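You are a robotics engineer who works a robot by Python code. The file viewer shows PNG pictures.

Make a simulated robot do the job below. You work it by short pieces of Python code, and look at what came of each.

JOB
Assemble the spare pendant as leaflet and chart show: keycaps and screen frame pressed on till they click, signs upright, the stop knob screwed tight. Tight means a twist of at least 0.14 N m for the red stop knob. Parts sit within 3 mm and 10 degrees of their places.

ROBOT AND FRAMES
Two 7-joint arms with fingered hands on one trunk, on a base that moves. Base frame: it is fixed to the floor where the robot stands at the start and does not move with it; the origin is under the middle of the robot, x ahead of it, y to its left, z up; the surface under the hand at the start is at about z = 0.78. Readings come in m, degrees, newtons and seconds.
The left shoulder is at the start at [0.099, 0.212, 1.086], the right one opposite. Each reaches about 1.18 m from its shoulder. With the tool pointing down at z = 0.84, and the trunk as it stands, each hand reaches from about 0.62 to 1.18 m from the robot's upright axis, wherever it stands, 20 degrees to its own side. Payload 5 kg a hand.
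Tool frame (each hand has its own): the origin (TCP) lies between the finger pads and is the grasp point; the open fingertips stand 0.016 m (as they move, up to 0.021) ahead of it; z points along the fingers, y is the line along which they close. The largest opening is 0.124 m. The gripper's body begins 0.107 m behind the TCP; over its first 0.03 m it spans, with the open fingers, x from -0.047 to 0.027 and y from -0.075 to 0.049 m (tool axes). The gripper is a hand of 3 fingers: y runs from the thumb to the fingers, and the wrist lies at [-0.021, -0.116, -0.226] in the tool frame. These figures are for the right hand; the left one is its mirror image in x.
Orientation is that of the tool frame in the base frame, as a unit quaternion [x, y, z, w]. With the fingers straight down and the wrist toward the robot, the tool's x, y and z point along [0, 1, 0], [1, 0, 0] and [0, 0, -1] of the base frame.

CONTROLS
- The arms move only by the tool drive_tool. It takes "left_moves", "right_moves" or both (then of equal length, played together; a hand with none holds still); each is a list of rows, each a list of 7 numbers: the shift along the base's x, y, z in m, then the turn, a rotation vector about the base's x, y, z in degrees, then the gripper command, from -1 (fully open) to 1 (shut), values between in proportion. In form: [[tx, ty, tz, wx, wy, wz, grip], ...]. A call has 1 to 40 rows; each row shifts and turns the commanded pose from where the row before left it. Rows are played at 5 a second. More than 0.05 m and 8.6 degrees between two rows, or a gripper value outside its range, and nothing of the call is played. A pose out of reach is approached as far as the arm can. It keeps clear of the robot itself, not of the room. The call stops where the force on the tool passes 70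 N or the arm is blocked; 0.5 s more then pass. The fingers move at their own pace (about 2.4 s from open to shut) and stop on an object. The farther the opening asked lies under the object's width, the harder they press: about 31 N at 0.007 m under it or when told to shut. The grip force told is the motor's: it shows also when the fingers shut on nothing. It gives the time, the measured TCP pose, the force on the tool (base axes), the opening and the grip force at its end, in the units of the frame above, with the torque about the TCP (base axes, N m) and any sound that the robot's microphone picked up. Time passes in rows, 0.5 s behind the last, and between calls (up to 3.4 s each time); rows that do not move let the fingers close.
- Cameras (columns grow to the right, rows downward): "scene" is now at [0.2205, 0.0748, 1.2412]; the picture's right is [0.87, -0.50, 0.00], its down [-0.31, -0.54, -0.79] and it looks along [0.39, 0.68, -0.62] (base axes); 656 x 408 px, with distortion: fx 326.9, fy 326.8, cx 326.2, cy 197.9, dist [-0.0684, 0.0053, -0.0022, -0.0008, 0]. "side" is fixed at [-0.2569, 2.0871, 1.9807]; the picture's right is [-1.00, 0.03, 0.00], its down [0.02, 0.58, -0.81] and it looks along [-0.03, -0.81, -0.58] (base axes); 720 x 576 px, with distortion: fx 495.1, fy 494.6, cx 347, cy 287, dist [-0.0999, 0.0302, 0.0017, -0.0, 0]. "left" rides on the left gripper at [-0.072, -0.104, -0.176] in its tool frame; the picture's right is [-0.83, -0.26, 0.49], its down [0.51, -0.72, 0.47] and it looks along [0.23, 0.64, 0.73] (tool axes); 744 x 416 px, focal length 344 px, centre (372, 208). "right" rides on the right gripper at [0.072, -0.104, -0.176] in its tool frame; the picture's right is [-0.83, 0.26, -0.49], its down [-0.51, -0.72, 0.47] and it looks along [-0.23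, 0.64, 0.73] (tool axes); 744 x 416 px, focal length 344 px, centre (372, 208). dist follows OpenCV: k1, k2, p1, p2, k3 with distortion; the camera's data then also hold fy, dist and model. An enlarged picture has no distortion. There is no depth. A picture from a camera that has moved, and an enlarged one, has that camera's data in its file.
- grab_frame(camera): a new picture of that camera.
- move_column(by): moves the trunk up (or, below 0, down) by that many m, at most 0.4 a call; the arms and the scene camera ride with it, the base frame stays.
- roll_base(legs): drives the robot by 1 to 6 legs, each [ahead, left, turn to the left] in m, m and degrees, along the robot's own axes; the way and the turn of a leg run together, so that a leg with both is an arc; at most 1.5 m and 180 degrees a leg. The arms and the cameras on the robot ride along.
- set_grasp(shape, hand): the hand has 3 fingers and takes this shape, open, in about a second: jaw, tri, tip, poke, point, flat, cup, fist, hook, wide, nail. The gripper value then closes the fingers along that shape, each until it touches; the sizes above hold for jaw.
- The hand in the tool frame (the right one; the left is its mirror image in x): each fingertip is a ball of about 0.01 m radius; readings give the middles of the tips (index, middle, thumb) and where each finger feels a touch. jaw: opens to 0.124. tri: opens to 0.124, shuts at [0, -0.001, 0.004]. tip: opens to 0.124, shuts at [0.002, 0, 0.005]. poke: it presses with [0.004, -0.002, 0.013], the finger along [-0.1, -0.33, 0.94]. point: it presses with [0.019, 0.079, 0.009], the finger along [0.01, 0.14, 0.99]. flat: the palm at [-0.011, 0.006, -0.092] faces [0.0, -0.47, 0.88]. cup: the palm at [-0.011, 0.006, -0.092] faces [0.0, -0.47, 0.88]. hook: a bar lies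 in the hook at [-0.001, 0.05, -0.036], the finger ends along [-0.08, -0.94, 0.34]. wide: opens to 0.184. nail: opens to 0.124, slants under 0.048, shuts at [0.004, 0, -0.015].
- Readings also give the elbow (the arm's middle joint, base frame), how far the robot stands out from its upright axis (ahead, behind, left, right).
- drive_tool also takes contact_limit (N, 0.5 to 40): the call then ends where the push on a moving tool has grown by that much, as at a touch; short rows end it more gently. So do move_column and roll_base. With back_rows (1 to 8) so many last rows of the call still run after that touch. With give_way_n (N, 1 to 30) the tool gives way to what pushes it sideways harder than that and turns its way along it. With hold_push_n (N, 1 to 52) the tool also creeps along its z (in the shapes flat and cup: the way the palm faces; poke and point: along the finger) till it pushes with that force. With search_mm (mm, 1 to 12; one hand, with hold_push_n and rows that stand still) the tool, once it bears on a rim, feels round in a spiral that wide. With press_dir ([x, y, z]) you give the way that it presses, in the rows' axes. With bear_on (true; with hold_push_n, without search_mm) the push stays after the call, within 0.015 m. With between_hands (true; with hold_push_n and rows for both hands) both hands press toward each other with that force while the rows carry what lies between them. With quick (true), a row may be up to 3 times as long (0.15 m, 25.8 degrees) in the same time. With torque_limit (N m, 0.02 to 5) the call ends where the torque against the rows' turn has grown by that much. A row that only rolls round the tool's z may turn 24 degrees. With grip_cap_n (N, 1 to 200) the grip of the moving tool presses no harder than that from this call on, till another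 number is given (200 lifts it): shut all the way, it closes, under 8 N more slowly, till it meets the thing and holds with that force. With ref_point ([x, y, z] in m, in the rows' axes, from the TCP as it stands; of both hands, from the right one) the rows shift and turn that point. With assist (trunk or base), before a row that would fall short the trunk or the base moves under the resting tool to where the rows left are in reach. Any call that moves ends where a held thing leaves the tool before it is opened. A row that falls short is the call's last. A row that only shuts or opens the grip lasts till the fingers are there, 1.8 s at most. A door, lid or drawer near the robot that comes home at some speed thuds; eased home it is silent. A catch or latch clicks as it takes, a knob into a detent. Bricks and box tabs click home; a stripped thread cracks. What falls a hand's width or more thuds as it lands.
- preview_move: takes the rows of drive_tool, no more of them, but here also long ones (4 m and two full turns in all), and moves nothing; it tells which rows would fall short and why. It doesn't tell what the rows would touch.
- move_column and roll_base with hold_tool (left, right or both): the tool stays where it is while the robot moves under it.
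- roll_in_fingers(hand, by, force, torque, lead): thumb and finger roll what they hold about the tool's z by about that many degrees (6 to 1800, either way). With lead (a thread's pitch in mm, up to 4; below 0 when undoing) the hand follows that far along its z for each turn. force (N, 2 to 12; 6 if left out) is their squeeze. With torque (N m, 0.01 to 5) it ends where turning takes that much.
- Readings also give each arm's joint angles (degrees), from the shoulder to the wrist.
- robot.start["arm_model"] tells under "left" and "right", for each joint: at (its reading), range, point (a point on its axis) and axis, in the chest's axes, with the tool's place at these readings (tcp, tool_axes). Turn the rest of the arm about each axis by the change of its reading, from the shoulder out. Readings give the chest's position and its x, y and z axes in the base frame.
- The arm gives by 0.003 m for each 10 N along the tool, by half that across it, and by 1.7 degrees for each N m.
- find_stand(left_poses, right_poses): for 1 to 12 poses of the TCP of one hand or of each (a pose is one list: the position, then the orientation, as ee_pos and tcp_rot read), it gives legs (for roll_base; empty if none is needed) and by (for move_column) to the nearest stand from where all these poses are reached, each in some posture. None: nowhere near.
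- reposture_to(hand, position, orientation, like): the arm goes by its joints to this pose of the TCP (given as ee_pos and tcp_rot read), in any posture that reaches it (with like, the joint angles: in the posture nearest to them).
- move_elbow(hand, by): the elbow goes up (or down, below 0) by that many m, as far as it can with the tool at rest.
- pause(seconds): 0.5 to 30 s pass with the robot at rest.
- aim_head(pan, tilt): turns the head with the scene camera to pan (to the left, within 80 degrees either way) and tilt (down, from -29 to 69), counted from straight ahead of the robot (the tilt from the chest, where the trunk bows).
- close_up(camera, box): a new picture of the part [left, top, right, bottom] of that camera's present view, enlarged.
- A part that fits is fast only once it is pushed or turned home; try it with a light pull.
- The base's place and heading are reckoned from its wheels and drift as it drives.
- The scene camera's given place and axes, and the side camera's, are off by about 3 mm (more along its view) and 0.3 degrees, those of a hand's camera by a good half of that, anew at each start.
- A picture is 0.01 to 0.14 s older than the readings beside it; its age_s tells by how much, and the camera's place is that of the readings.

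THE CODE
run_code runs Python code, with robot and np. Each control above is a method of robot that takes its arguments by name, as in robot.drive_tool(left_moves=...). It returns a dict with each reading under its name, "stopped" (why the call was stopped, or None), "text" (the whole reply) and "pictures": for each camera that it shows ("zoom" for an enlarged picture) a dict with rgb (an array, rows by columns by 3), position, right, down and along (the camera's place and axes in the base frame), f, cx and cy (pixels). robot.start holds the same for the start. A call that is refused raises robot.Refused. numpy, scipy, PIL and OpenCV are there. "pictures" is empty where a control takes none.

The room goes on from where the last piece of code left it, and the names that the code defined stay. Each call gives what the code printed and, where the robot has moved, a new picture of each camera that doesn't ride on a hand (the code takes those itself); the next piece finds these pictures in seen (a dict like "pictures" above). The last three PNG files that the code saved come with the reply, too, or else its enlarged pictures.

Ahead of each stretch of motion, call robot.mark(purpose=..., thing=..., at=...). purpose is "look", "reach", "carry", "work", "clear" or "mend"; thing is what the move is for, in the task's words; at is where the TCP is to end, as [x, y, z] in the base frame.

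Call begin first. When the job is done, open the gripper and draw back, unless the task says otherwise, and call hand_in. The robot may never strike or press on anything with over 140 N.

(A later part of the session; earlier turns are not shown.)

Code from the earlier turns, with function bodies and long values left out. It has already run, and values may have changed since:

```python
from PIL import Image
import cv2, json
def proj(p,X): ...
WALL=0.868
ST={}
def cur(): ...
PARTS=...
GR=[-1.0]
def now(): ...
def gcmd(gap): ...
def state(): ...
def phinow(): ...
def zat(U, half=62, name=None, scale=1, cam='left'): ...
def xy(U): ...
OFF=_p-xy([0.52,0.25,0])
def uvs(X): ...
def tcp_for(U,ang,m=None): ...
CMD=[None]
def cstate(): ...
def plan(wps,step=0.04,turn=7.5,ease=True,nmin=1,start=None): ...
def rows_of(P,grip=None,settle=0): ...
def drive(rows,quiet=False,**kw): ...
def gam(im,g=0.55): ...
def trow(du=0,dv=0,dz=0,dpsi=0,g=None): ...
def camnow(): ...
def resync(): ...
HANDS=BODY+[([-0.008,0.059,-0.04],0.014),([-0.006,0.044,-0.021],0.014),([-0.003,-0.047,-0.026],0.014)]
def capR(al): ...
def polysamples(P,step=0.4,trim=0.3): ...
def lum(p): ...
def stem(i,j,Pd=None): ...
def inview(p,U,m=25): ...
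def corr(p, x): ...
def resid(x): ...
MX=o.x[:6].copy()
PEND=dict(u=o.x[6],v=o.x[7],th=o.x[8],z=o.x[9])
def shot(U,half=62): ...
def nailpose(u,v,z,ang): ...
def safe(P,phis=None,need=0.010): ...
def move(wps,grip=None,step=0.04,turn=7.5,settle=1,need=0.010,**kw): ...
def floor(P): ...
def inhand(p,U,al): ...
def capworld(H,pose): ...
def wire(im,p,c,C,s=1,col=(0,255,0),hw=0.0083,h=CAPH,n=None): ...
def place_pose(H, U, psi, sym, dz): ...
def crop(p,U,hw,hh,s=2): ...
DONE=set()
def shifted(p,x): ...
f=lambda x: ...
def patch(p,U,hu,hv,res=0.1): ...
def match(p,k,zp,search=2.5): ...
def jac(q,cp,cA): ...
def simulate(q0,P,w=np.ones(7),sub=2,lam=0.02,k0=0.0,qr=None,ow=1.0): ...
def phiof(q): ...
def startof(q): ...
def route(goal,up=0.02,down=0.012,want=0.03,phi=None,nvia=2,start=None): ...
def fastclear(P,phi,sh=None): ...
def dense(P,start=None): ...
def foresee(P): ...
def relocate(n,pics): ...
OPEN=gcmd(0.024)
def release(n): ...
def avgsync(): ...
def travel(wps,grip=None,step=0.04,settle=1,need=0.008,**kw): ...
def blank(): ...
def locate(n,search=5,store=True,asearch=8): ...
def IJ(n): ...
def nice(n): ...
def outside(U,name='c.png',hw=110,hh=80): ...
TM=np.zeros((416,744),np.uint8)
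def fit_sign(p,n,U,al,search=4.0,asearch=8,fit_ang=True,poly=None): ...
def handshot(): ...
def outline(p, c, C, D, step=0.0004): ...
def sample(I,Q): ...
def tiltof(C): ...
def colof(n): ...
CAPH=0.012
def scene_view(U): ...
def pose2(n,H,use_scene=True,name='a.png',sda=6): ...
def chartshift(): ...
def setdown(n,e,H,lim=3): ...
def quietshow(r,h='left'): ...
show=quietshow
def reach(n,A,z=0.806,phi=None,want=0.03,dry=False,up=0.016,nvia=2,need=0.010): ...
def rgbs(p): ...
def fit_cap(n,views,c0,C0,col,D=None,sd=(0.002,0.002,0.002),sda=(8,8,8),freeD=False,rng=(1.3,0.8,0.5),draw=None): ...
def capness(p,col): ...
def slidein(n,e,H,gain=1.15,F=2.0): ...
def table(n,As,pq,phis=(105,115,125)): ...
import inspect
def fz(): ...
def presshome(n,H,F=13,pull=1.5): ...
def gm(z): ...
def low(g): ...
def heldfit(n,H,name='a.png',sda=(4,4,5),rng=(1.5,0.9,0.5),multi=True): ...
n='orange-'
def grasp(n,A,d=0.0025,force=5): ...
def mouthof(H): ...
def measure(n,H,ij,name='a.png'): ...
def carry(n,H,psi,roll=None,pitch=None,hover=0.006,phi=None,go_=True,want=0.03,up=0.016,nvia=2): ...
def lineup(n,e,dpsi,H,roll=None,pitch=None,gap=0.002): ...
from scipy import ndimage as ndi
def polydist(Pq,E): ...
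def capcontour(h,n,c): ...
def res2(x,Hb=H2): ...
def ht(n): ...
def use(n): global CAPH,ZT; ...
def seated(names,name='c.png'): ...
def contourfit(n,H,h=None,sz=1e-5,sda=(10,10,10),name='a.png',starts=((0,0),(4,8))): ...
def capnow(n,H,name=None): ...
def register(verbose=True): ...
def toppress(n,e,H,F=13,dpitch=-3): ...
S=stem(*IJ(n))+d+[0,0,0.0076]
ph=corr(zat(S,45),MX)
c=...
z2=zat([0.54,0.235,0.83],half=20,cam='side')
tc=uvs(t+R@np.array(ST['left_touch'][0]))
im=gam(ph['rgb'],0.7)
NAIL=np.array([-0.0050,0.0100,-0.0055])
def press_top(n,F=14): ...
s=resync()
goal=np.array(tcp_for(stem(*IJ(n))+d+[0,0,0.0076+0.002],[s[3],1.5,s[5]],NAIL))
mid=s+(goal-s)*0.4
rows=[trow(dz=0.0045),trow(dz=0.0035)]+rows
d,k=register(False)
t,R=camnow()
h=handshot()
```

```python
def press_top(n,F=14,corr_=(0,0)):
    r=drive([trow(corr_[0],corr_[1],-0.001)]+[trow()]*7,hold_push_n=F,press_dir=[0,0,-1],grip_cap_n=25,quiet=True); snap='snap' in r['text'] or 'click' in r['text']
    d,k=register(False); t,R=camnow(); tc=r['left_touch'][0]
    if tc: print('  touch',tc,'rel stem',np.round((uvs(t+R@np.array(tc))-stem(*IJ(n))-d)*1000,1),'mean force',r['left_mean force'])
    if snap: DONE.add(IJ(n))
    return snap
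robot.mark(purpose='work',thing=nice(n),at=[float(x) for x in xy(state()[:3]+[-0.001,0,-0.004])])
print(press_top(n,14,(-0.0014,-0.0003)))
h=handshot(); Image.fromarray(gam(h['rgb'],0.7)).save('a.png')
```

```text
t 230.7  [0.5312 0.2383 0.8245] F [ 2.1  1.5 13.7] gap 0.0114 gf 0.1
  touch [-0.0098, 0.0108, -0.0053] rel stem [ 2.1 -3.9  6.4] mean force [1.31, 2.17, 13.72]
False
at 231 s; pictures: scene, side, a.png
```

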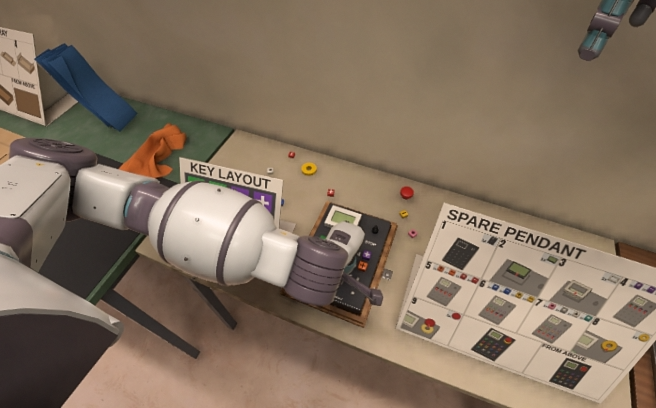

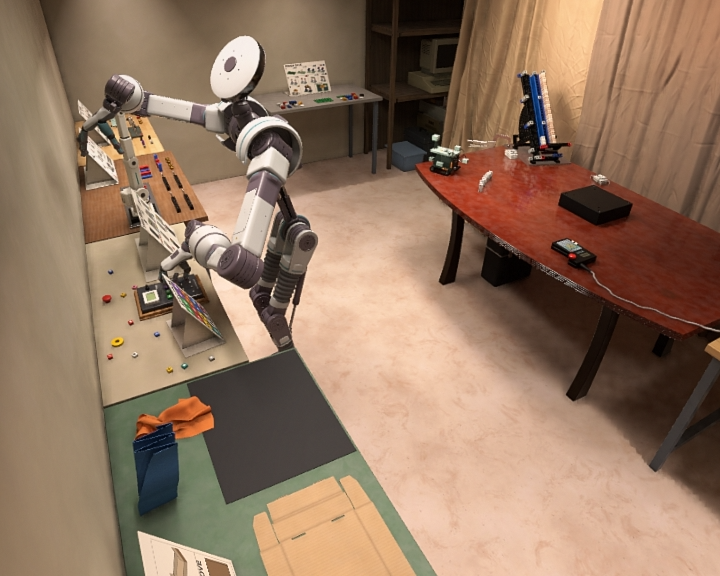

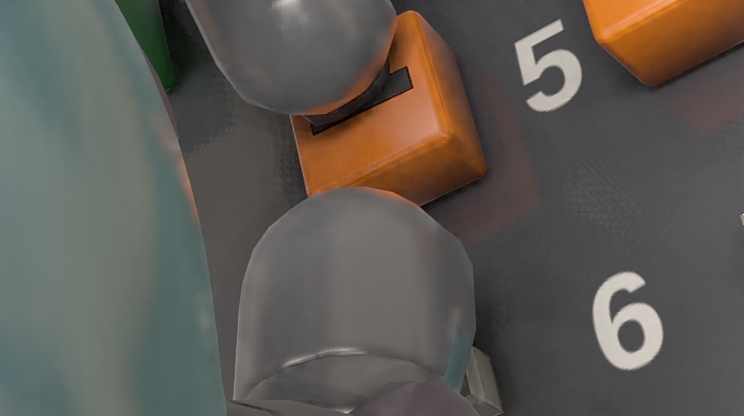

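```python
def capstate(n,zz,name='b.png'):
    d,k=register(False); S=stem(*IJ(n))+d
    ph=corr(zat(S+[0,0,zz],45),MX)
    c,C,Dx,cnt=fit_cap(n,[ph],xy(S+[0,0,zz]),capR(PEND['th']),colof(n),sd=(.002,.002,1e-5),sda=(8,8,6),draw=name,rng=(2,1.3,0.8,0.5))
    U=uvs(c); nz=uvs(C[:,2]+OFF); m=U-nz*CAPH-S; ry=U-uvs(ph['position']); ry/=-ry[2]; k_=-(m[:2]@ry[:2])/(ry[:2]@ry[:2])
    print('  cap normal deg',np.round(np.degrees(nz[:2]),1),cnt,'mouth depth if on axis %.2f'%((m[2]-k_)*1000),'left over',np.round((m[:2]+k_*ry[:2])*1000,2))
capstate(n,0.0065)
robot.mark(purpose='mend',thing=nice(n),at=[float(x) for x in xy(state()[:3]+[-0.002,0.004,0])])
r=drive([trow(dz=0.005),trow(dz=0.004),trow(-0.0020,0.0038,0.001),trow()],quiet=True); CMD[0]=None
NAIL=np.array([-0.0099,0.0107,-0.0053]); d,k=register(False); t,R=camnow(); off=uvs(t+R@NAIL)-stem(*IJ(n))-d; print('nail rel stem',np.round(off*1000,1))
capstate(n,0.0076,'a.png')
```

```text
cap normal deg [ 2.4 -4.7] [107, 75] mouth depth if on axis -4.71 left over [-0.18  0.27]
t 232.0  [0.5277 0.2433 0.8266] F [ 0.5  0.3 -0.3] gap 0.0137 gf 0.0
nail rel stem [-1.4  0.7 10. ]
  cap normal deg [0.4 1. ] [144, 78] mouth depth if on axis -3.64 left over [-0.03  0.04]
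at 232 s; pictures: scene, side, b.png, a.png
```

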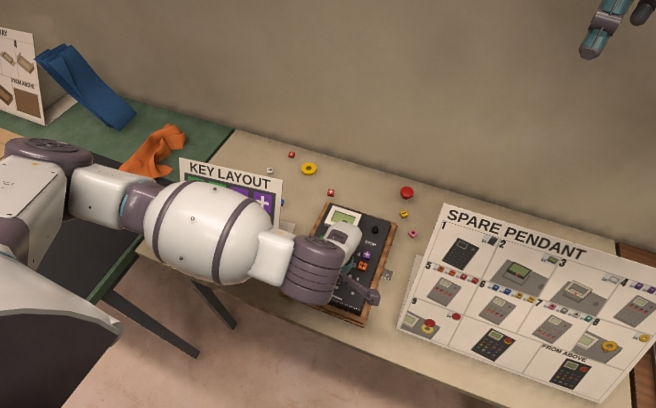

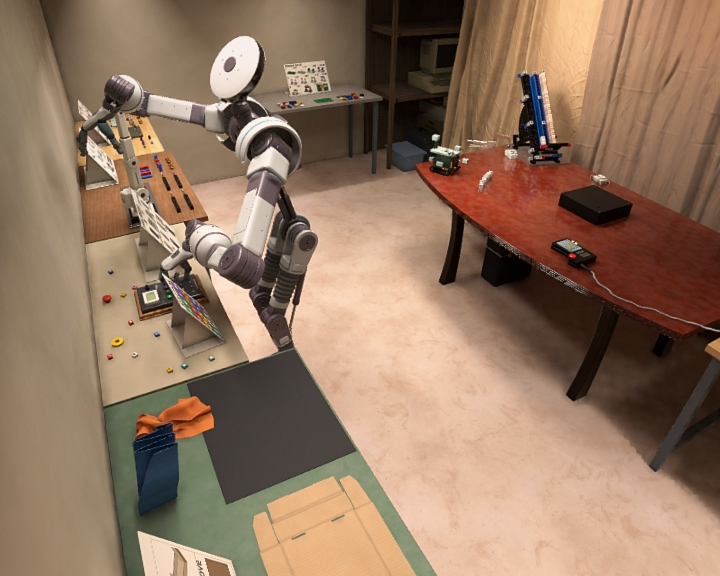

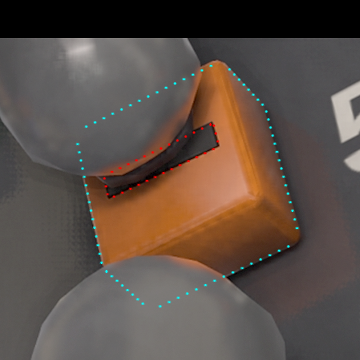

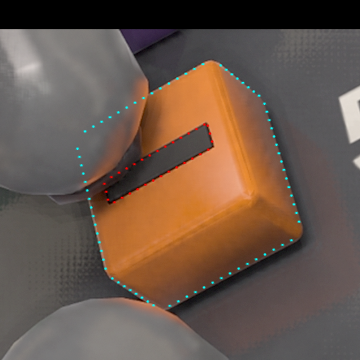

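```python
robot.mark(purpose='work',thing=nice(n),at=[float(x) for x in xy(state()[:3]+[0,0,-0.004])])
print(press_top(n,14,(0.0003,-0.0002)))
capstate(n,0.0065,'a.png')
```

```text
t 234.2  [0.5293 0.2434 0.8225] F [ 2.6  3.  14.1] gap 0.012 gf 0.0 heard: snap
  touch [-0.0099, 0.01, -0.0052] rel stem [-0.4  0.7  6.2] mean force [1.22, 3.77, 14.14]
True
  cap normal deg [-0.1 -0.3] [142, 66] mouth depth if on axis -4.84 left over [ 0.05 -0.08]
at 234 s; pictures: scene, side, a.png
```

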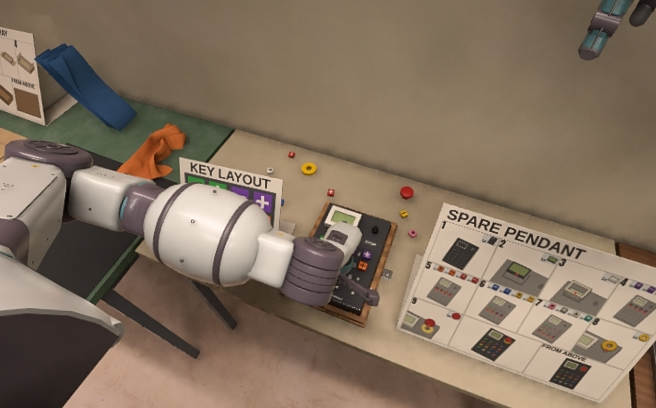

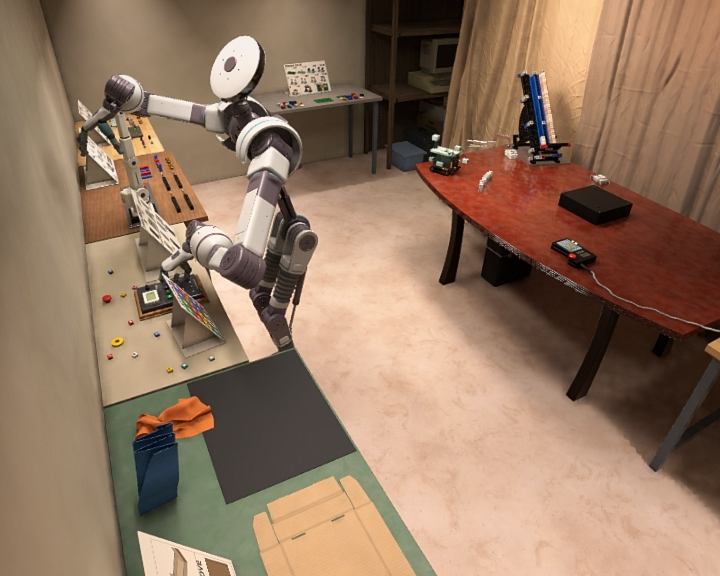

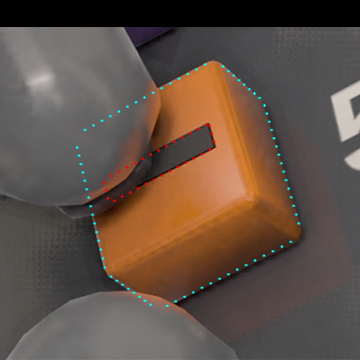

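```python
def unloadsync():
    f=fz(); avgsync(); CMD[0]=(CMD[0][0]-[0,0,0.00047*max(f,0)],CMD[0][1]); return 0.00047*max(f,0)
pre=unloadsync()
n='red+'; use(n)
table(n,[(-72.7,r_,p_) for r_ in(-6,-3,0) for p_ in(3,0,-5)]+[(17.3,r_,p_) for r_ in(0,8,14) for p_ in(0,5)],[0],phis=(90,100,110,120))
w=reach(n,(17.3,10,2),phi=90,dry=True,up=0.016+pre)
w=reach(n,(-72.7,-3,0),phi=110,dry=True,up=0.016+pre,nvia=3)
```

```text
red+ [-73.0, -6.0, 3.0] [4, 23, 41, 59] place {0: [66, 66]}
red+ [-73.0, -6.0, 0.0] [-1, 16, 34, 57] place {0: [66, 66]}
red+ [-73.0, -6.0, -5.0] [-12, 5, 23, 40] place {0: [66, 66]}
red+ [-73.0, -3.0, 3.0] [1, 20, 39, 50] place {0: [72, 72]}
red+ [-73.0, -3.0, 0.0] [-4, 14, 32, 48] place {0: [72, 72]}
red+ [-73.0, -3.0, -5.0] [-15, 3, 21, 38] place {0: [72, 72]}
red+ [-73.0, 0.0, 3.0] [-1, 18, 37, 42] place {0: [78, 78]}
red+ [-73.0, 0.0, 0.0] [-7, 11, 30, 41] place {0: [78, 78]}
red+ [-73.0, 0.0, -5.0] [-17, 1, 19, 35] place {0: [78, 78]}
red+ [17.0, 0.0, 0.0] [-18, -10, -1, 3] place {0: [78, 78]}
red+ [17.0, 0.0, 5.0] [-12, 0, 11, 10] place {0: [78, 78]}
red+ [17.0, 8.0, 0.0] [-18, -6, 6, 19] place {0: [94, 94]}
red+ [17.0, 8.0, 5.0] [-12, 2, 16, 30] place {0: [94, 94]}
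red+ [17.0, 14.0, 0.0] [-20, -7, 7, 21] place {0: [97, 97]}
red+ [17.0, 14.0, 5.0] [-12, 2, 17, 32] place {0: [98, 98]}
[[0.594, 0.28, 0.88, 7.669, 4.326, -1.242], [0.68, 0.328, 0.896, 12.373, 7.114, 0.379]]
rows 10 phi now 81 sim [81 82 84 85 86] clear mm [ 87  84  94  82  75  76  49  21 -10 -21] min -21 q end [ 72  47 -86 105  26 -80  82]
[[0.58, 0.268, 0.871, -16.352, 0.45, -2.148], [0.64, 0.286, 0.88, -34.626, -0.287, -1.432], [0.694, 0.324, 0.876, -51.257, -1.84, -0.716]]
rows 13 phi now 81 sim [ 81  87  92  97 103 101 101] clear mm [ 87  80  90  78  55  36  29  41  35  24  12 -10 -20] min -20 q end [ 85  52 -99  86 114 -40 -57]
at 234 s; pictures: none, as the robot has not moved
```

```python
print(ST['left_elbow'],ST['left_joint angles'],cur())
```

```text
[0.0434, 0.7619, 1.1205] [63.0, 51.0, -93.1, 133.7, 5.7, -85.8, 92.6] (array([[-0.0036,  0.2708,  1.3416],
       [-0.0377,  0.3472,  1.3416],
       [-0.0219,  0.4764,  1.2809],
       [ 0.0415,  0.765 ,  1.1192],
       [ 0.1286,  0.6555,  1.0782],
       [ 0.2682,  0.3918,  1.0439],
       [ 0.299 ,  0.409 ,  1.0018]]), array([[ 0.4071, -0.9134,  0.    ],
       [ 0.6137,  0.2735,  0.7407],
       [-0.1093, -0.8997,  0.4228],
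       [-0.6551, -0.2547, -0.7114],
       [-0.465 ,  0.878 ,  0.1138],
       [-0.7109, -0.2938, -0.639 ],
       [-0.5602, -0.3129,  0.7671]]), array([0.388 , 0.4365, 0.824 ]), array([[-0.457 ,  0.8889,  0.0315],
       [ 0.889 ,  0.4554,  0.0486],
       [ 0.0288,  0.0502, -0.9984]]))
at 234 s; pictures: none, as the robot has not moved
```

```python
A=(-72.7,-2,1)
def reach_a(n,A,phi,up,nvia=3,z=0.806,need=0.03):
    u,v,al,_=PARTS[n]; wps=route(nailpose(u,v,z,A),up=up,down=0.02,phi=phi,want=0.035,nvia=nvia); P=plan(wps,0.04)
    c=fastclear(P,phinow()-5); k=int(np.argmax(c<need)) if (c<need).any() else len(P); print(np.round(wps,3)[1:-2].tolist(),np.round(c*1000),k,np.round(fastclear(P,phi)*1000))
    return P,k
P,k=reach_a(n,A,112,0.016+pre)
robot.mark(purpose='reach',thing=nice(n),at=[float(x) for x in xy([*PARTS[n][:2],0.785])])
foresee(P[:k])
r=drive(rows_of(P[:k],[GR[0]]*2+[OPEN]*(k-2),0))
print(ST['left_elbow'])
```

```text
[[0.58, 0.269, 0.87, -16.195, 0.677, -1.898], [0.642, 0.281, 0.881, -34.592, 0.24, -0.932], [0.695, 0.323, 0.876, -51.641, -1.069, 0.034]] [ 87.  80.  91.  77.  56.  41.  34.  43.  38.  28.  15.  -7. -17.] 9 [87. 80. 91. 77. 56. 41. 34. 43. 51. 42. 43. 45. 44.]
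rows 9 phi now 81 sim [ 81  88  92  96 102] clear mm [87 80 91 77 56 41 34 43 37] min 34 q end [  93   59 -105  107   81  -31   -5]
t 236.5  [0.6985 0.3244 0.8757] F [-0.1  0.1  0.4] gap 0.0228 gf 0.0
   angs [-54.   -0.6   0.9] err [-1.2 -1.5  1. ] q [91, 59, -102, 107, 78, -33, -4] phi 100 [0.055, 0.221, 0.112]
[0.0489, 0.8144, 1.2681]
at 237 s; pictures: scene, side
```

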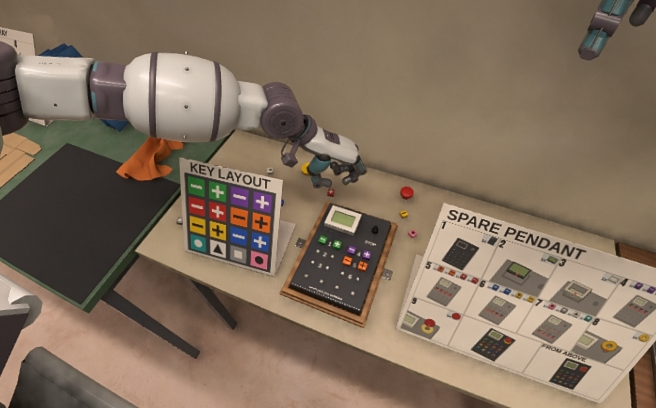

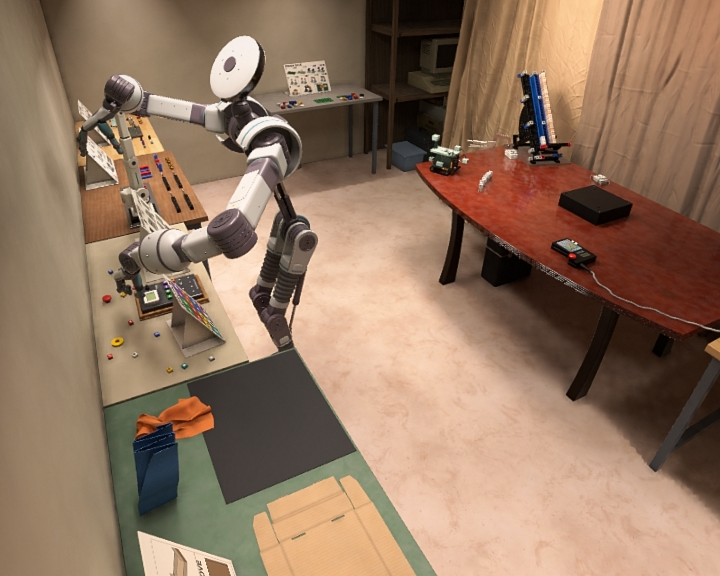

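```python
def elbow(by):
    r=robot.move_elbow(hand='left',by=by); show(r); print('phi',round(phinow()),ST['left_elbow'],np.round(state(),4))
elbow(0.08)
P2=P[k:]; c,ph=foresee(P2); assert c>0.02
r=drive(rows_of(P2,None,2))
o,p=locate(n,4,False,asearch=6); Image.fromarray(gam(p['rgb'],0.7)).save('a.png')
seated(['orange-'])
```

```text
t 238.1  [0.6984 0.3248 0.8753] F [-0.1  0.8  0.6] gap 0.0228 gf 0.0
phi 116 [0.0915, 0.8092, 1.3519] [  0.6984   0.3248   0.8753 -53.8508  -0.5657   0.8543]
rows 4 phi now 116 sim [114 110] clear mm [42 43 45 37] min 37 q end [  94   50 -113   87  121  -33  -60]
t 239.8  [0.7372 0.3528 0.8017] F [-0.1  0.2 -0.1] gap 0.0229 gf 0.0
   angs [-73.1  -1.5   1.6] err [-1.6 -0.1  1.7] q [93, 50, -112, 88, 119, -33, -57] phi 110 [0.043, 0.279, 0.08]
red+ [735.4 353.7  12.4] score [0.54 0.56]
  seated orange- [-0.07 -0.2 ] deg 0.3 score 0.97
at 240 s; pictures: scene, side, a.png, c.png
```

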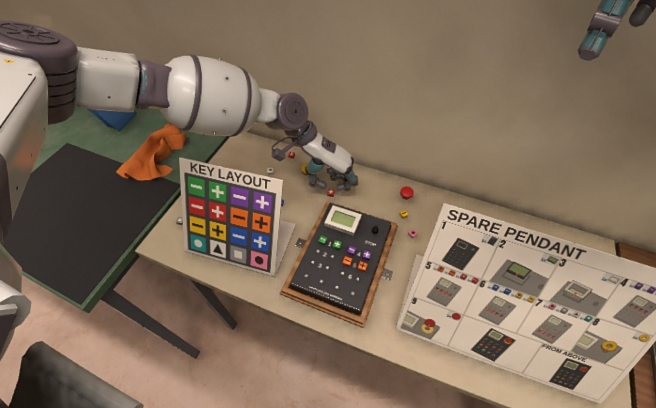

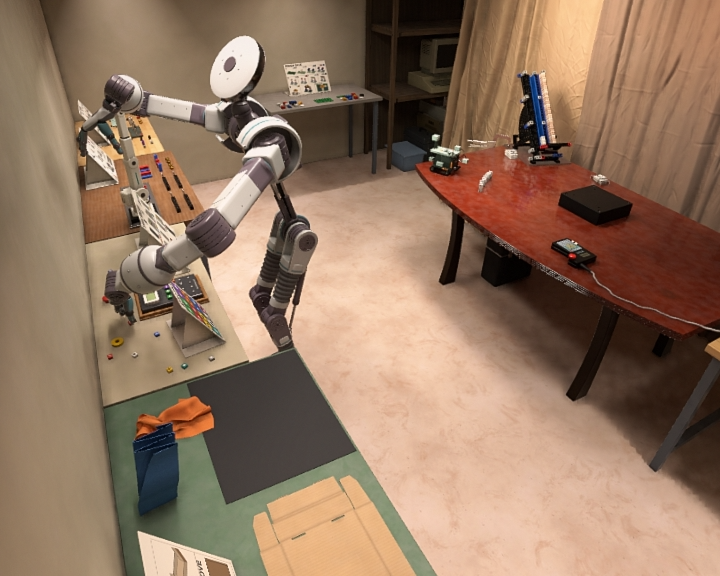

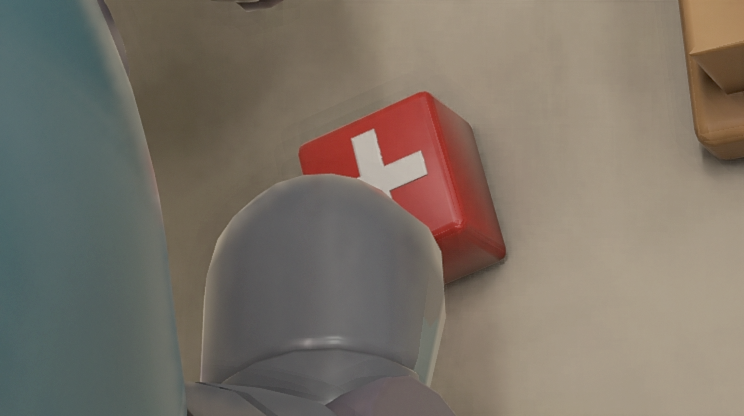

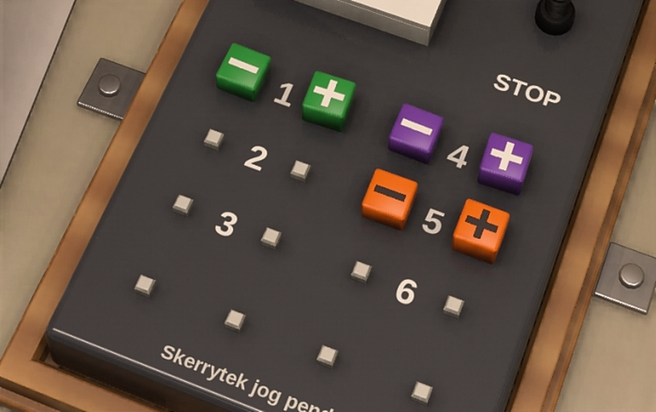

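```python
src=inspect.getsource(grasp).replace("H,h0,cnt=heldfit(n,(R.T@(xy(U0)-t),R.T@capR(o[2])),sda=(1.5,1.5,5),rng=(2,1.3,0.8,0.5),multi=False)","H=(R.T@(xy(U0)-t),R.T@capR(o[2])); H,h0,cnt=contourfit(n,H,sda=(2,2,6),starts=((0,0),)) if colof(n) is not None else heldfit(n,H,sda=(1.5,1.5,5),rng=(2,1.3,0.8,0.5),multi=False)")
GRASPSRC=src; exec(src)
H=grasp(n,A,0.0018)
w=carry(n,H,0,pitch=0,phi=100,go_=False,nvia=3)
```

```text
red+ [735.4 353.7  12.4] score [0.54 0.56]
t 240.8  [0.7396 0.3519 0.7839] F [-0.  -0.4  0.3] gap 0.0229 gf 0.0
red+ [734.2 353.9  12.4] score [0.97 0.93]
  off mm [ 0.1  0.3 -0. ] tool [ 0.2 -0.2  0. ]
t 242.3  [0.7398 0.352  0.7839] F [-0.   0.1  0.5] gap 0.0085 gf 4.9
  held [-3.9 -2.6 -7.6] [np.float64(14.1), np.float64(2.2)] (94, 62, 0.1, 0.88) z samples [783.6 783.9 783.6 783.9]
[[0.704, 0.336, 0.878, -51.373, -2.647, 0.792], [0.643, 0.3, 0.883, -33.367, -2.446, 0.528], [0.59, 0.29, 0.868, -15.686, -3.493, 0.264]] [ 0.541   0.2753  0.8324  3.5937 -4.2006  0.    ]
rows 13 phi now 109 sim [109 112 117 107 103  99  98] clear mm [35 39 43 53 56 34 29 33 44 59 67 72 71] min 28 q end [  81   57 -110  134   12  -72  103]
at 242 s; pictures: scene, side, a.png
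```

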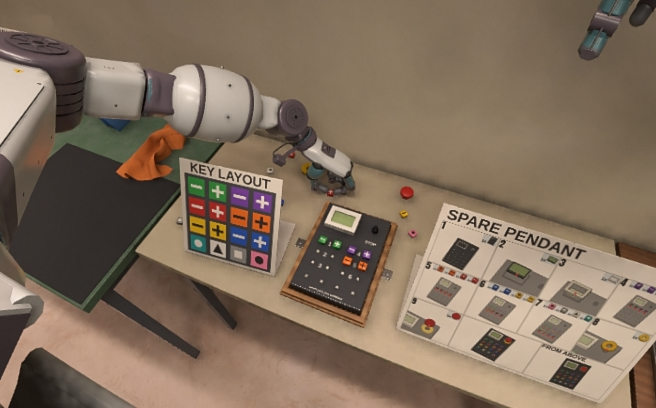

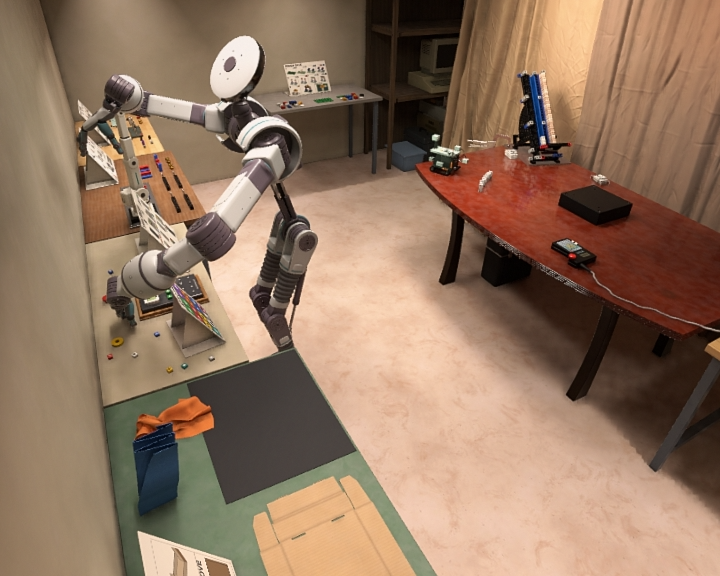

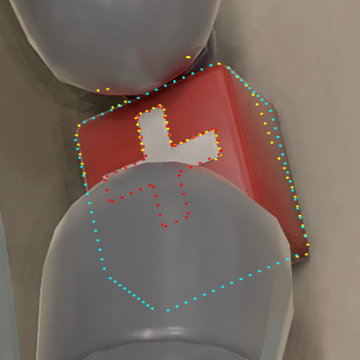

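```python
e,dpsi,H2=carry(n,H,0,roll=-1,pitch=0,phi=100,nvia=3)
```

```text
[[0.705, 0.336, 0.88, -50.937, -1.85, 0.792], [0.644, 0.303, 0.882, -33.976, -1.134, 0.528], [0.59, 0.291, 0.868, -16.136, -1.112, 0.264]] [ 0.541   0.2751  0.8326  3.5937 -1.      0.    ]
rows 13 phi now 109 sim [109 112 117 106 102  98  97] clear mm [35 39 44 54 57 34 29 36 49 66 73 78 78] min 28 q end [  82   55 -111  134   13  -76  102]
t 245.6  [0.541  0.2751 0.8315] F [ 0.1  0.1 -0.2] gap 0.0081 gf 4.8
   angs [ 3.2 -0.9  0.2] err [-0.   0.  -1.1] q [76, 55, -104, 133, 12, -76, 98] phi 93 [0.076, 0.154, 0.254]
cap [536.7 272.  839.2  89.6] tilt 2.3 in hand [-4.1 -3.3 -7.6] (123, 55, 0.06, 0.18) marks 13 | mouth to stem mm [  2.05  -1.84 -16.58] turn 0.6 level at [-3.2  1.2]
at 246 s; pictures: scene, side, a.png
```

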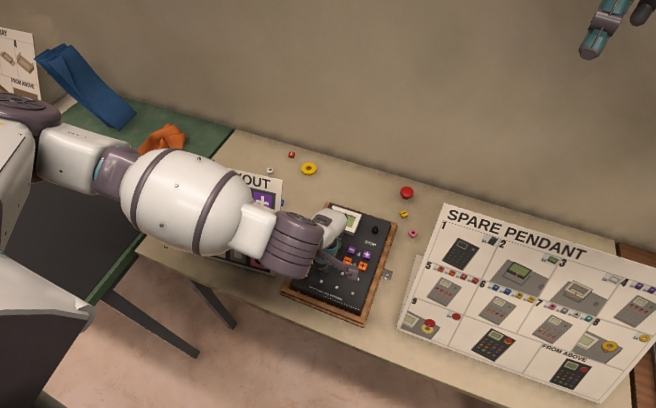

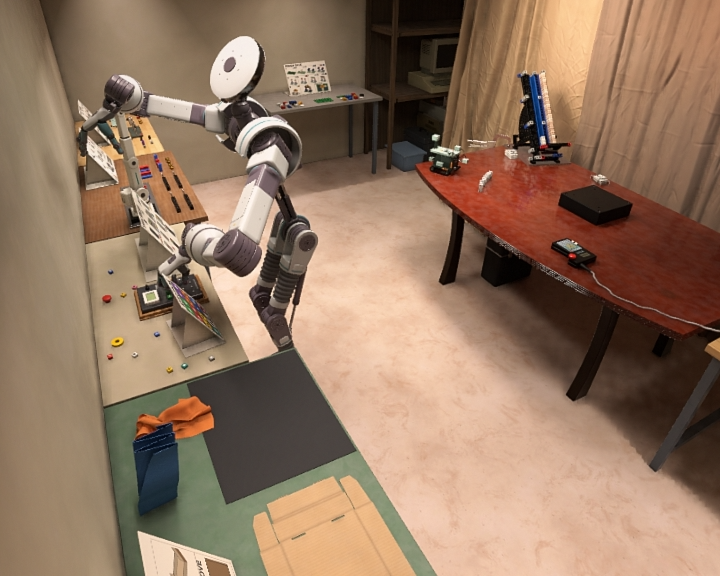

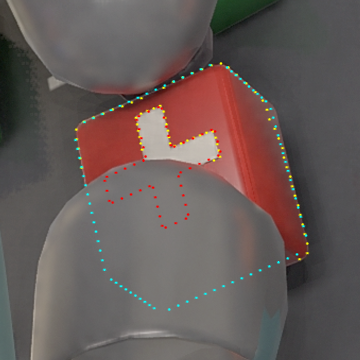

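```python
THR=[0.3]
def capcontour(h,n,c):
    I=capness(h,colof(n)); M=ndi.binary_opening(I>0.3,iterations=3); lab,k=ndi.label(M)
    s_=h['f']/((c-h['position'])@h['along']); q=proj(h,c); yy,xx=np.mgrid[:M.shape[0],:M.shape[1]]; near=np.hypot(xx-q[0]-0.004*s_,yy-q[1])<0.012*s_
    M=lab==1+np.argmax([(near&(lab==i+1)).sum() for i in range(k)]); M=ndi.binary_dilation(M,iterations=3)&(I>0.3)
    # on the shaded side face a weaker colour counts too
    side=(xx>q[0]+0.0075*s_)&(xx-q[0]>-(yy-q[1])*1.1); J=np.where(side,I*0.3/THR[0],I); W=ndi.binary_dilation(M,iterations=2)|(side&ndi.binary_dilation(M,iterations=14))
    big=cv2.resize(np.where(W,np.minimum(J,0.7),0).astype(np.float32),None,fx=3,fy=3,interpolation=cv2.INTER_LINEAR)>0.3
    cs,_=cv2.findContours(big.astype(np.uint8),cv2.RETR_LIST,cv2.CHAIN_APPROX_NONE); E=(np.vstack([c_[::9,0] for c_ in cs if len(c_)>120]).astype(float)+0.5)/3
    hull=cv2.convexHull(E.astype(np.float32)); dh=np.array([cv2.pointPolygonTest(hull,tuple(map(float,x)),True) for x in E])
    free=sample(ndi.binary_dilation(TM>0,iterations=5).astype(float),E)<0.01
    return E[(dh<3.0)&free],E[(dh>10)&free&(np.linalg.norm(E-q,axis=1)<0.0075*s_)]
for th,nm in((0.3,None),(0.15,'b.png'),(0.08,'a.png')):
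    THR[0]=th; e,dpsi,Hx=measure(n,H2,IJ(n),nm)
```

```text
cap [536.7 272.  839.2  89.6] tilt 2.2 in hand [-4.1 -3.3 -7.6] (127, 55, 0.07, 0.18) marks 12 | mouth to stem mm [  2.02  -1.81 -16.48] turn 0.6 level at [-3.1  1.2]
cap [536.7 272.  839.2  88.6] tilt 1.2 in hand [-4.1 -3.3 -7.6] (128, 55, 0.08, 0.18) marks 12 | mouth to stem mm [  1.99  -1.44 -16.48] turn 1.6 level at [-1.1  1.4]
cap [536.7 272.  839.2  88.4] tilt 1.4 in hand [-4.1 -3.3 -7.6] (129, 55, 0.08, 0.21) marks 13 | mouth to stem mm [  2.03  -1.33 -16.57] turn 1.9 level at [-0.5  1.5]
at 246 s; pictures: b.png, a.png
```

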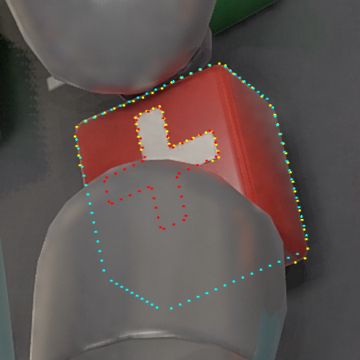

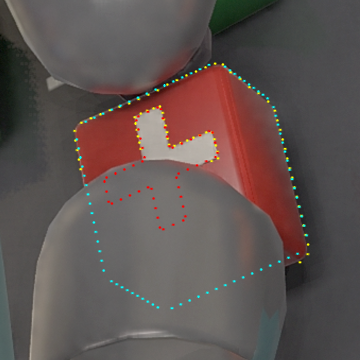

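```python
THR[0]=0.14; e,dpsi,H2=measure(n,H2,IJ(n))
e,dpsi,H2=lineup(n,e,dpsi,H2,pitch=-1.5,gap=0.002)
if np.hypot(e[0],e[1])<0.0016: e,dpsi,H2=setdown(n,e*[0.9,0.8,1],H2,lim=2.5)
```

```text
cap [536.7 272.  839.2  88.6] tilt 1.2 in hand [-4.1 -3.3 -7.6] (128, 55, 0.08, 0.19) marks 13 | mouth to stem mm [  2.04  -1.44 -16.58] turn 1.6 level at [-1.   1.4]
t 246.2  [0.5422 0.2719 0.8281] F [0.1 0.2 0.2] gap 0.0081 gf 5.3
cap [538.3 269.6 836.1  90.4] tilt 2.7 in hand [-4.1 -3.3 -7.6] (129, 56, 0.08, 0.18) marks 11 | mouth to stem mm [ -0.02   1.01 -13.97] turn -0.2 level at [-1.1  1.1]
t 248.0 stopped in row 6 (left hand): the force on the tool changed  [0.5422 0.2766 0.8273] F [-0.3  0.   0.3] gap 0.0085 gf 5.2
cap [537.7 272.8 835.3  90.6] tilt 2.3 in hand [-3.9 -3.1 -7.6] (128, 55, 0.09, 0.19) marks 11 | mouth to stem mm [  0.68  -1.   -12.  ] turn -0.3 level at [0.4 0.2]
at 248 s; pictures: scene, side, a.png
```

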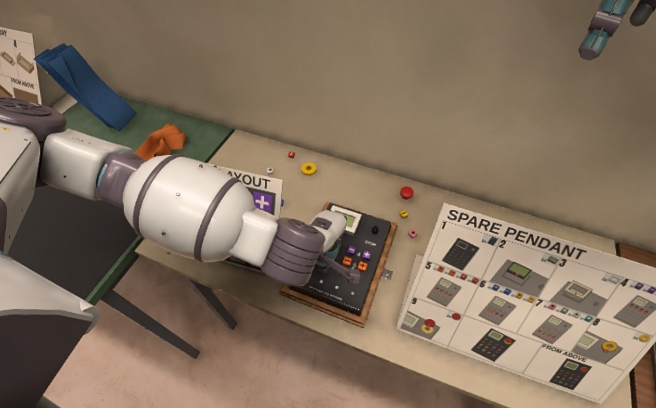

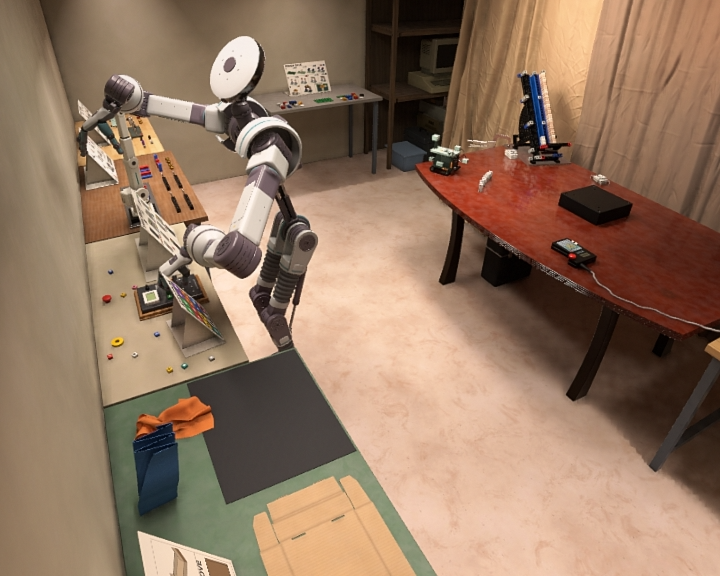

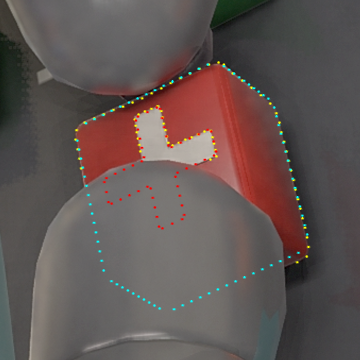

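```python
e,dpsi,H2=slidein(n,e,H2,gain=0.9,F=2.5)
```

```text
t 249.5  [0.5418 0.2742 0.8246] F [ 0.3 -0.   0.2] gap 0.008 gf 5.2
cap [540.1 270.4 831.7  91.8] tilt 4.2 in hand [-4.4 -3.6 -7.6] (128, 55, 0.07, 0.18) marks 11 | mouth to stem mm [ -0.06   0.17 -10.07] turn -1.6 level at [-0.7  2.6]
at 250 s; pictures: scene, side, a.png
```

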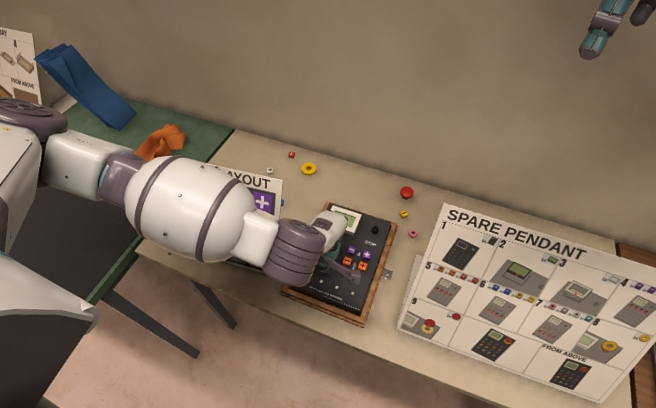

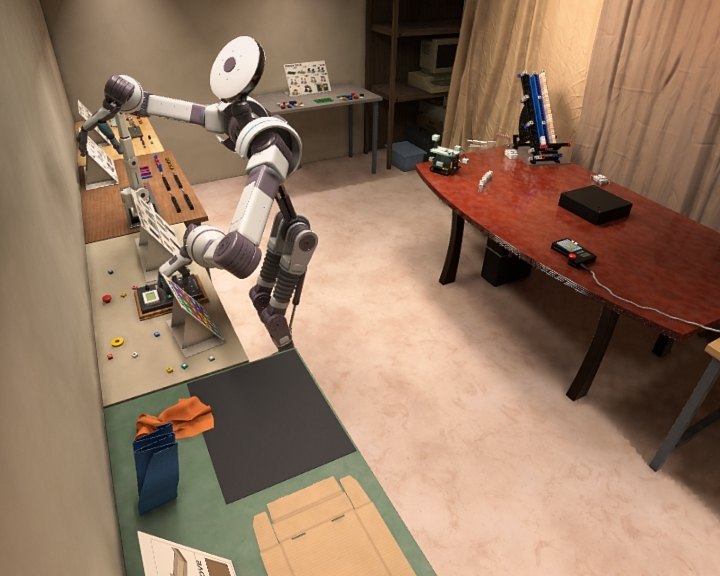

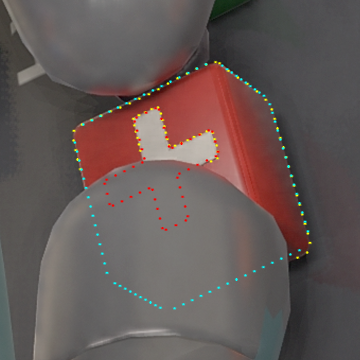

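```python
def presshome(n,H,F=13,pull=1.5):
    robot.mark(purpose='work',thing=nice(n),at=[float(x) for x in xy(state()[:3]+[0,0,-0.002])])
    r=drive([trow()]*6,hold_push_n=F,press_dir=[0,0,-1],grip_cap_n=8,quiet=True); snap='snap' in r['text'] or 'click' in r['text']
    Fv=np.array(r['left_contact_force']); tq=np.array(r['left_wrist_torque']); R=now()[1]; cp=(R.T@np.array([-tq[1],tq[0],0])/max(r['left_mean force'][2],1))[:2]*1000
    print('  centre of push (tool x,y mm)',np.round(cp,1),'touch',r['left_touch'])
    if not snap:
        print('NO SNAP'); measure(n,H,IJ(n)); return False
    if cp[1]>3.5: print('index bears on something: no pull'); DONE.add(IJ(n)); return 'loaded'
    f=float(np.clip(r['left_mean force'][2],F-2,F+1)); up=0.00046*f
    r=drive([trow(dz=up*0.6),trow(dz=up*0.4),trow(),trow()],grip_cap_n=5,quiet=True); f1=r['left_mean force'][2]; t1=r['text']
    up2=float(np.clip((f1+pull)*0.0005,0,0.004)); print('  f %.1f -> %.1f after %.1f mm; next %.1f mm'%(f,f1,up*1000,up2*1000))
    if up2>0.0003 and 'pop' not in t1:
        r=drive([trow(dz=up2),trow(),trow()],quiet=True); t1+=r['text']
    print('  pull',r['left_mean force'])
    if 'pop' in t1: print('POPPED'); return False
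    DONE.add(IJ(n)); return True
ok=presshome(n,H2); print(ok)
if ok: e,dpsi,H3=measure(n,H2,IJ(n))
```

```text
t 250.9  [0.5415 0.2743 0.8238] F [-0.6  0.7 10.7] gap 0.0087 gf 8.0
  centre of push (tool x,y mm) [-5.2  3.6] touch [[-0.0015, 0.0113, -0.0059], None, [-0.001, -0.0119, -0.0064]]
NO SNAP
cap [538.8 269.9 831.3  91.5] tilt 7.5 in hand [-4.3 -3.7 -7.6] (131, 55, 0.06, 0.21) marks 12 | mouth to stem mm [-0.63  0.32 -8.24] turn -1.3 level at [0.4 5.5]
False
at 251 s; pictures: scene, side, a.png
```

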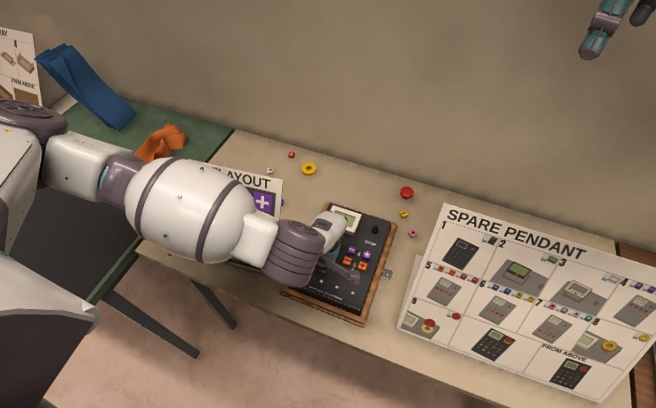

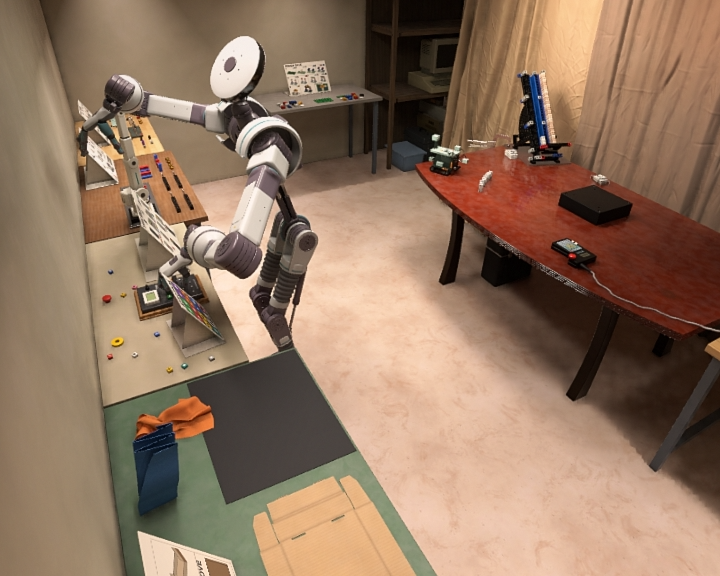

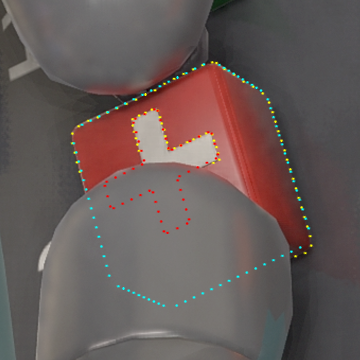

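```python
NAIL=np.array([-0.0099,0.0104,-0.0053])
def toppress(n,F=14,roll=2.5,pitch=-2):
    d,k=register(False); f=max(fz(),0) if fz()>2 else 0; t,R=camnow(); CMD[0]=(t-[0,0,0.00047*f],R); s=cstate()
    goal=np.array(tcp_for(stem(*IJ(n))+d+[0,0,ht(n)-0.0028+0.0028],[s[3],max(roll,min(s[4],6)),min(pitch,s[5])],NAIL))
    assert fastclear(np.array([goal]),phinow()).min()>0.008
    robot.mark(purpose='work',thing=nice(n),at=[float(x) for x in xy(goal[:3]-[0,0,0.004])])
    g=gcmd(0.013); GR[0]=g; a=s.copy(); a[2]+=0.00047*f*0.8; mid=s+(goal-s)*0.1; mid[2]=goal[2]+0.0005
    r=drive(rows_of(np.array([a]*(2 if f else 1)+[mid,(mid+goal)/2,goal]),None,1),quiet=True); CMD[0]=None
    d,k=register(False); t,R=camnow(); off=uvs(t+R@NAIL)-stem(*IJ(n))-d; print('  nail rel stem',np.round(off*1000,1)); assert np.hypot(*off[:2])<0.005
    return press_top(n,F,-off[:2]*0.8-[0.0004,0])
print(toppress(n)); capstate(n,ht(n)-0.004,'a.png')
```

```text
t 252.6  [0.528  0.2792 0.8297] F [ 0.4  0.5 -0.3] gap 0.0133 gf 0.0
  nail rel stem [-0.7  0.5 11.8]
t 254.6  [0.5292 0.2794 0.8256] F [ 0.9  2.9 13.4] gap 0.0129 gf 0.0 heard: snap
  touch [-0.0113, 0.0087, -0.0053] rel stem [-1.4 -1.2  7.8] mean force [-0.32, 3.04, 13.35]
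True
  cap normal deg [ 1.7 -0.6] [146, 88] mouth depth if on axis -5.12 left over [-0.02  0.03]
at 255 s; pictures: scene, side, a.png
```

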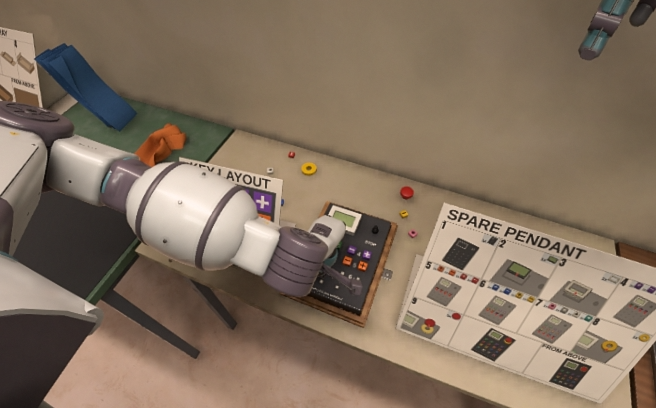

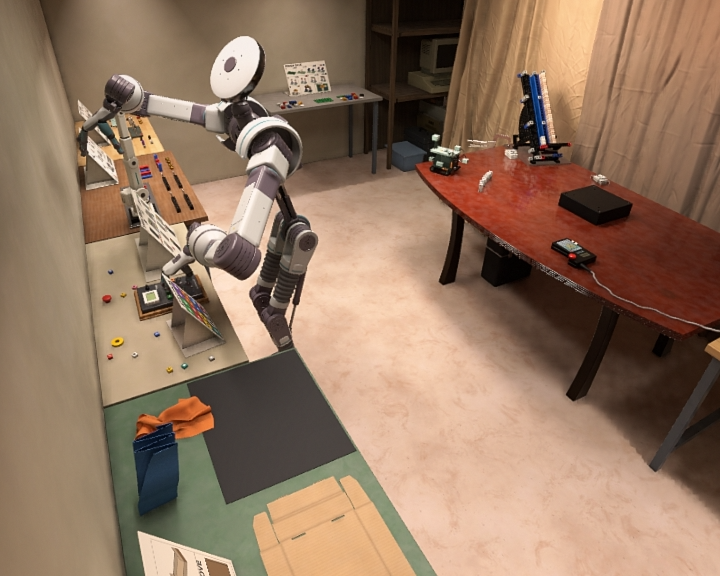

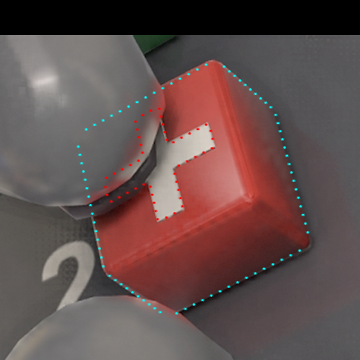

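```python
pre=unloadsync()
n='red-'; use(n)
table(n,[(-77.9,r_,p_) for r_ in(16,20,24,28) for p_ in(5,0,-5)],[0],phis=(100,110,120,130,140))
print(HANDS, WALL)
z=zat([0.825,0.52,0.785],half=18,cam='side'); Image.fromarray(gam(z['rgb'],0.8)).save('a.png')
```

```text
red- [-78.0, 16.0, 5.0] [7, 7, 7, 7, 7] place {0: [66, 66]}
red- [-78.0, 16.0, 0.0] [8, 8, 8, 8, 8] place {0: [65, 65]}
red- [-78.0, 16.0, -5.0] [10, 10, 10, 10, 10] place {0: [64, 64]}
red- [-78.0, 20.0, 5.0] [9, 9, 9, 9, 9] place {0: [68, 68]}
red- [-78.0, 20.0, 0.0] [11, 11, 11, 11, 11] place {0: [67, 67]}
red- [-78.0, 20.0, -5.0] [10, 13, 13, 13, 13] place {0: [66, 66]}
red- [-78.0, 24.0, 5.0] [11, 11, 11, 11, 11] place {0: [70, 70]}
red- [-78.0, 24.0, 0.0] [6, 13, 13, 13, 13] place {0: [70, 70]}
red- [-78.0, 24.0, -5.0] [2, 16, 16, 16, 16] place {0: [69, 69]}
red- [-78.0, 28.0, 5.0] [3, 14, 14, 14, 14] place {0: [73, 73]}
red- [-78.0, 28.0, 0.0] [-1, 15, 16, 16, 16] place {0: [72, 72]}
red- [-78.0, 28.0, -5.0] [-4, 10, 19, 19, 19] place {0: [70, 70]}
[([0.021, -0.08, -0.178], 0.043), ([0.012, -0.045, -0.145], 0.034), ([0.008, -0.005, -0.12], 0.031), ([0.006, 0.022, -0.098], 0.028), ([0.018, 0.047, -0.09], 0.013), ([-0.01, 0.047, -0.09], 0.013), ([0.02, 0.045, -0.038], 0.015), ([0.016, 0.008, -0.04], 0.014), ([0, -0.042, -0.1], 0.022), ([0, -0.052, -0.063], 0.018), ([-0.0755, -0.114, -0.187], 0.02), ([-0.045, -0.1, -0.185], 0.01), ([-0.008, 0.059, -0.04], 0.014), ([-0.006, 0.044, -0.021], 0.014), ([-0.003, -0.047, -0.026], 0.014)] 0.868
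at 255 s; pictures: a.png
```

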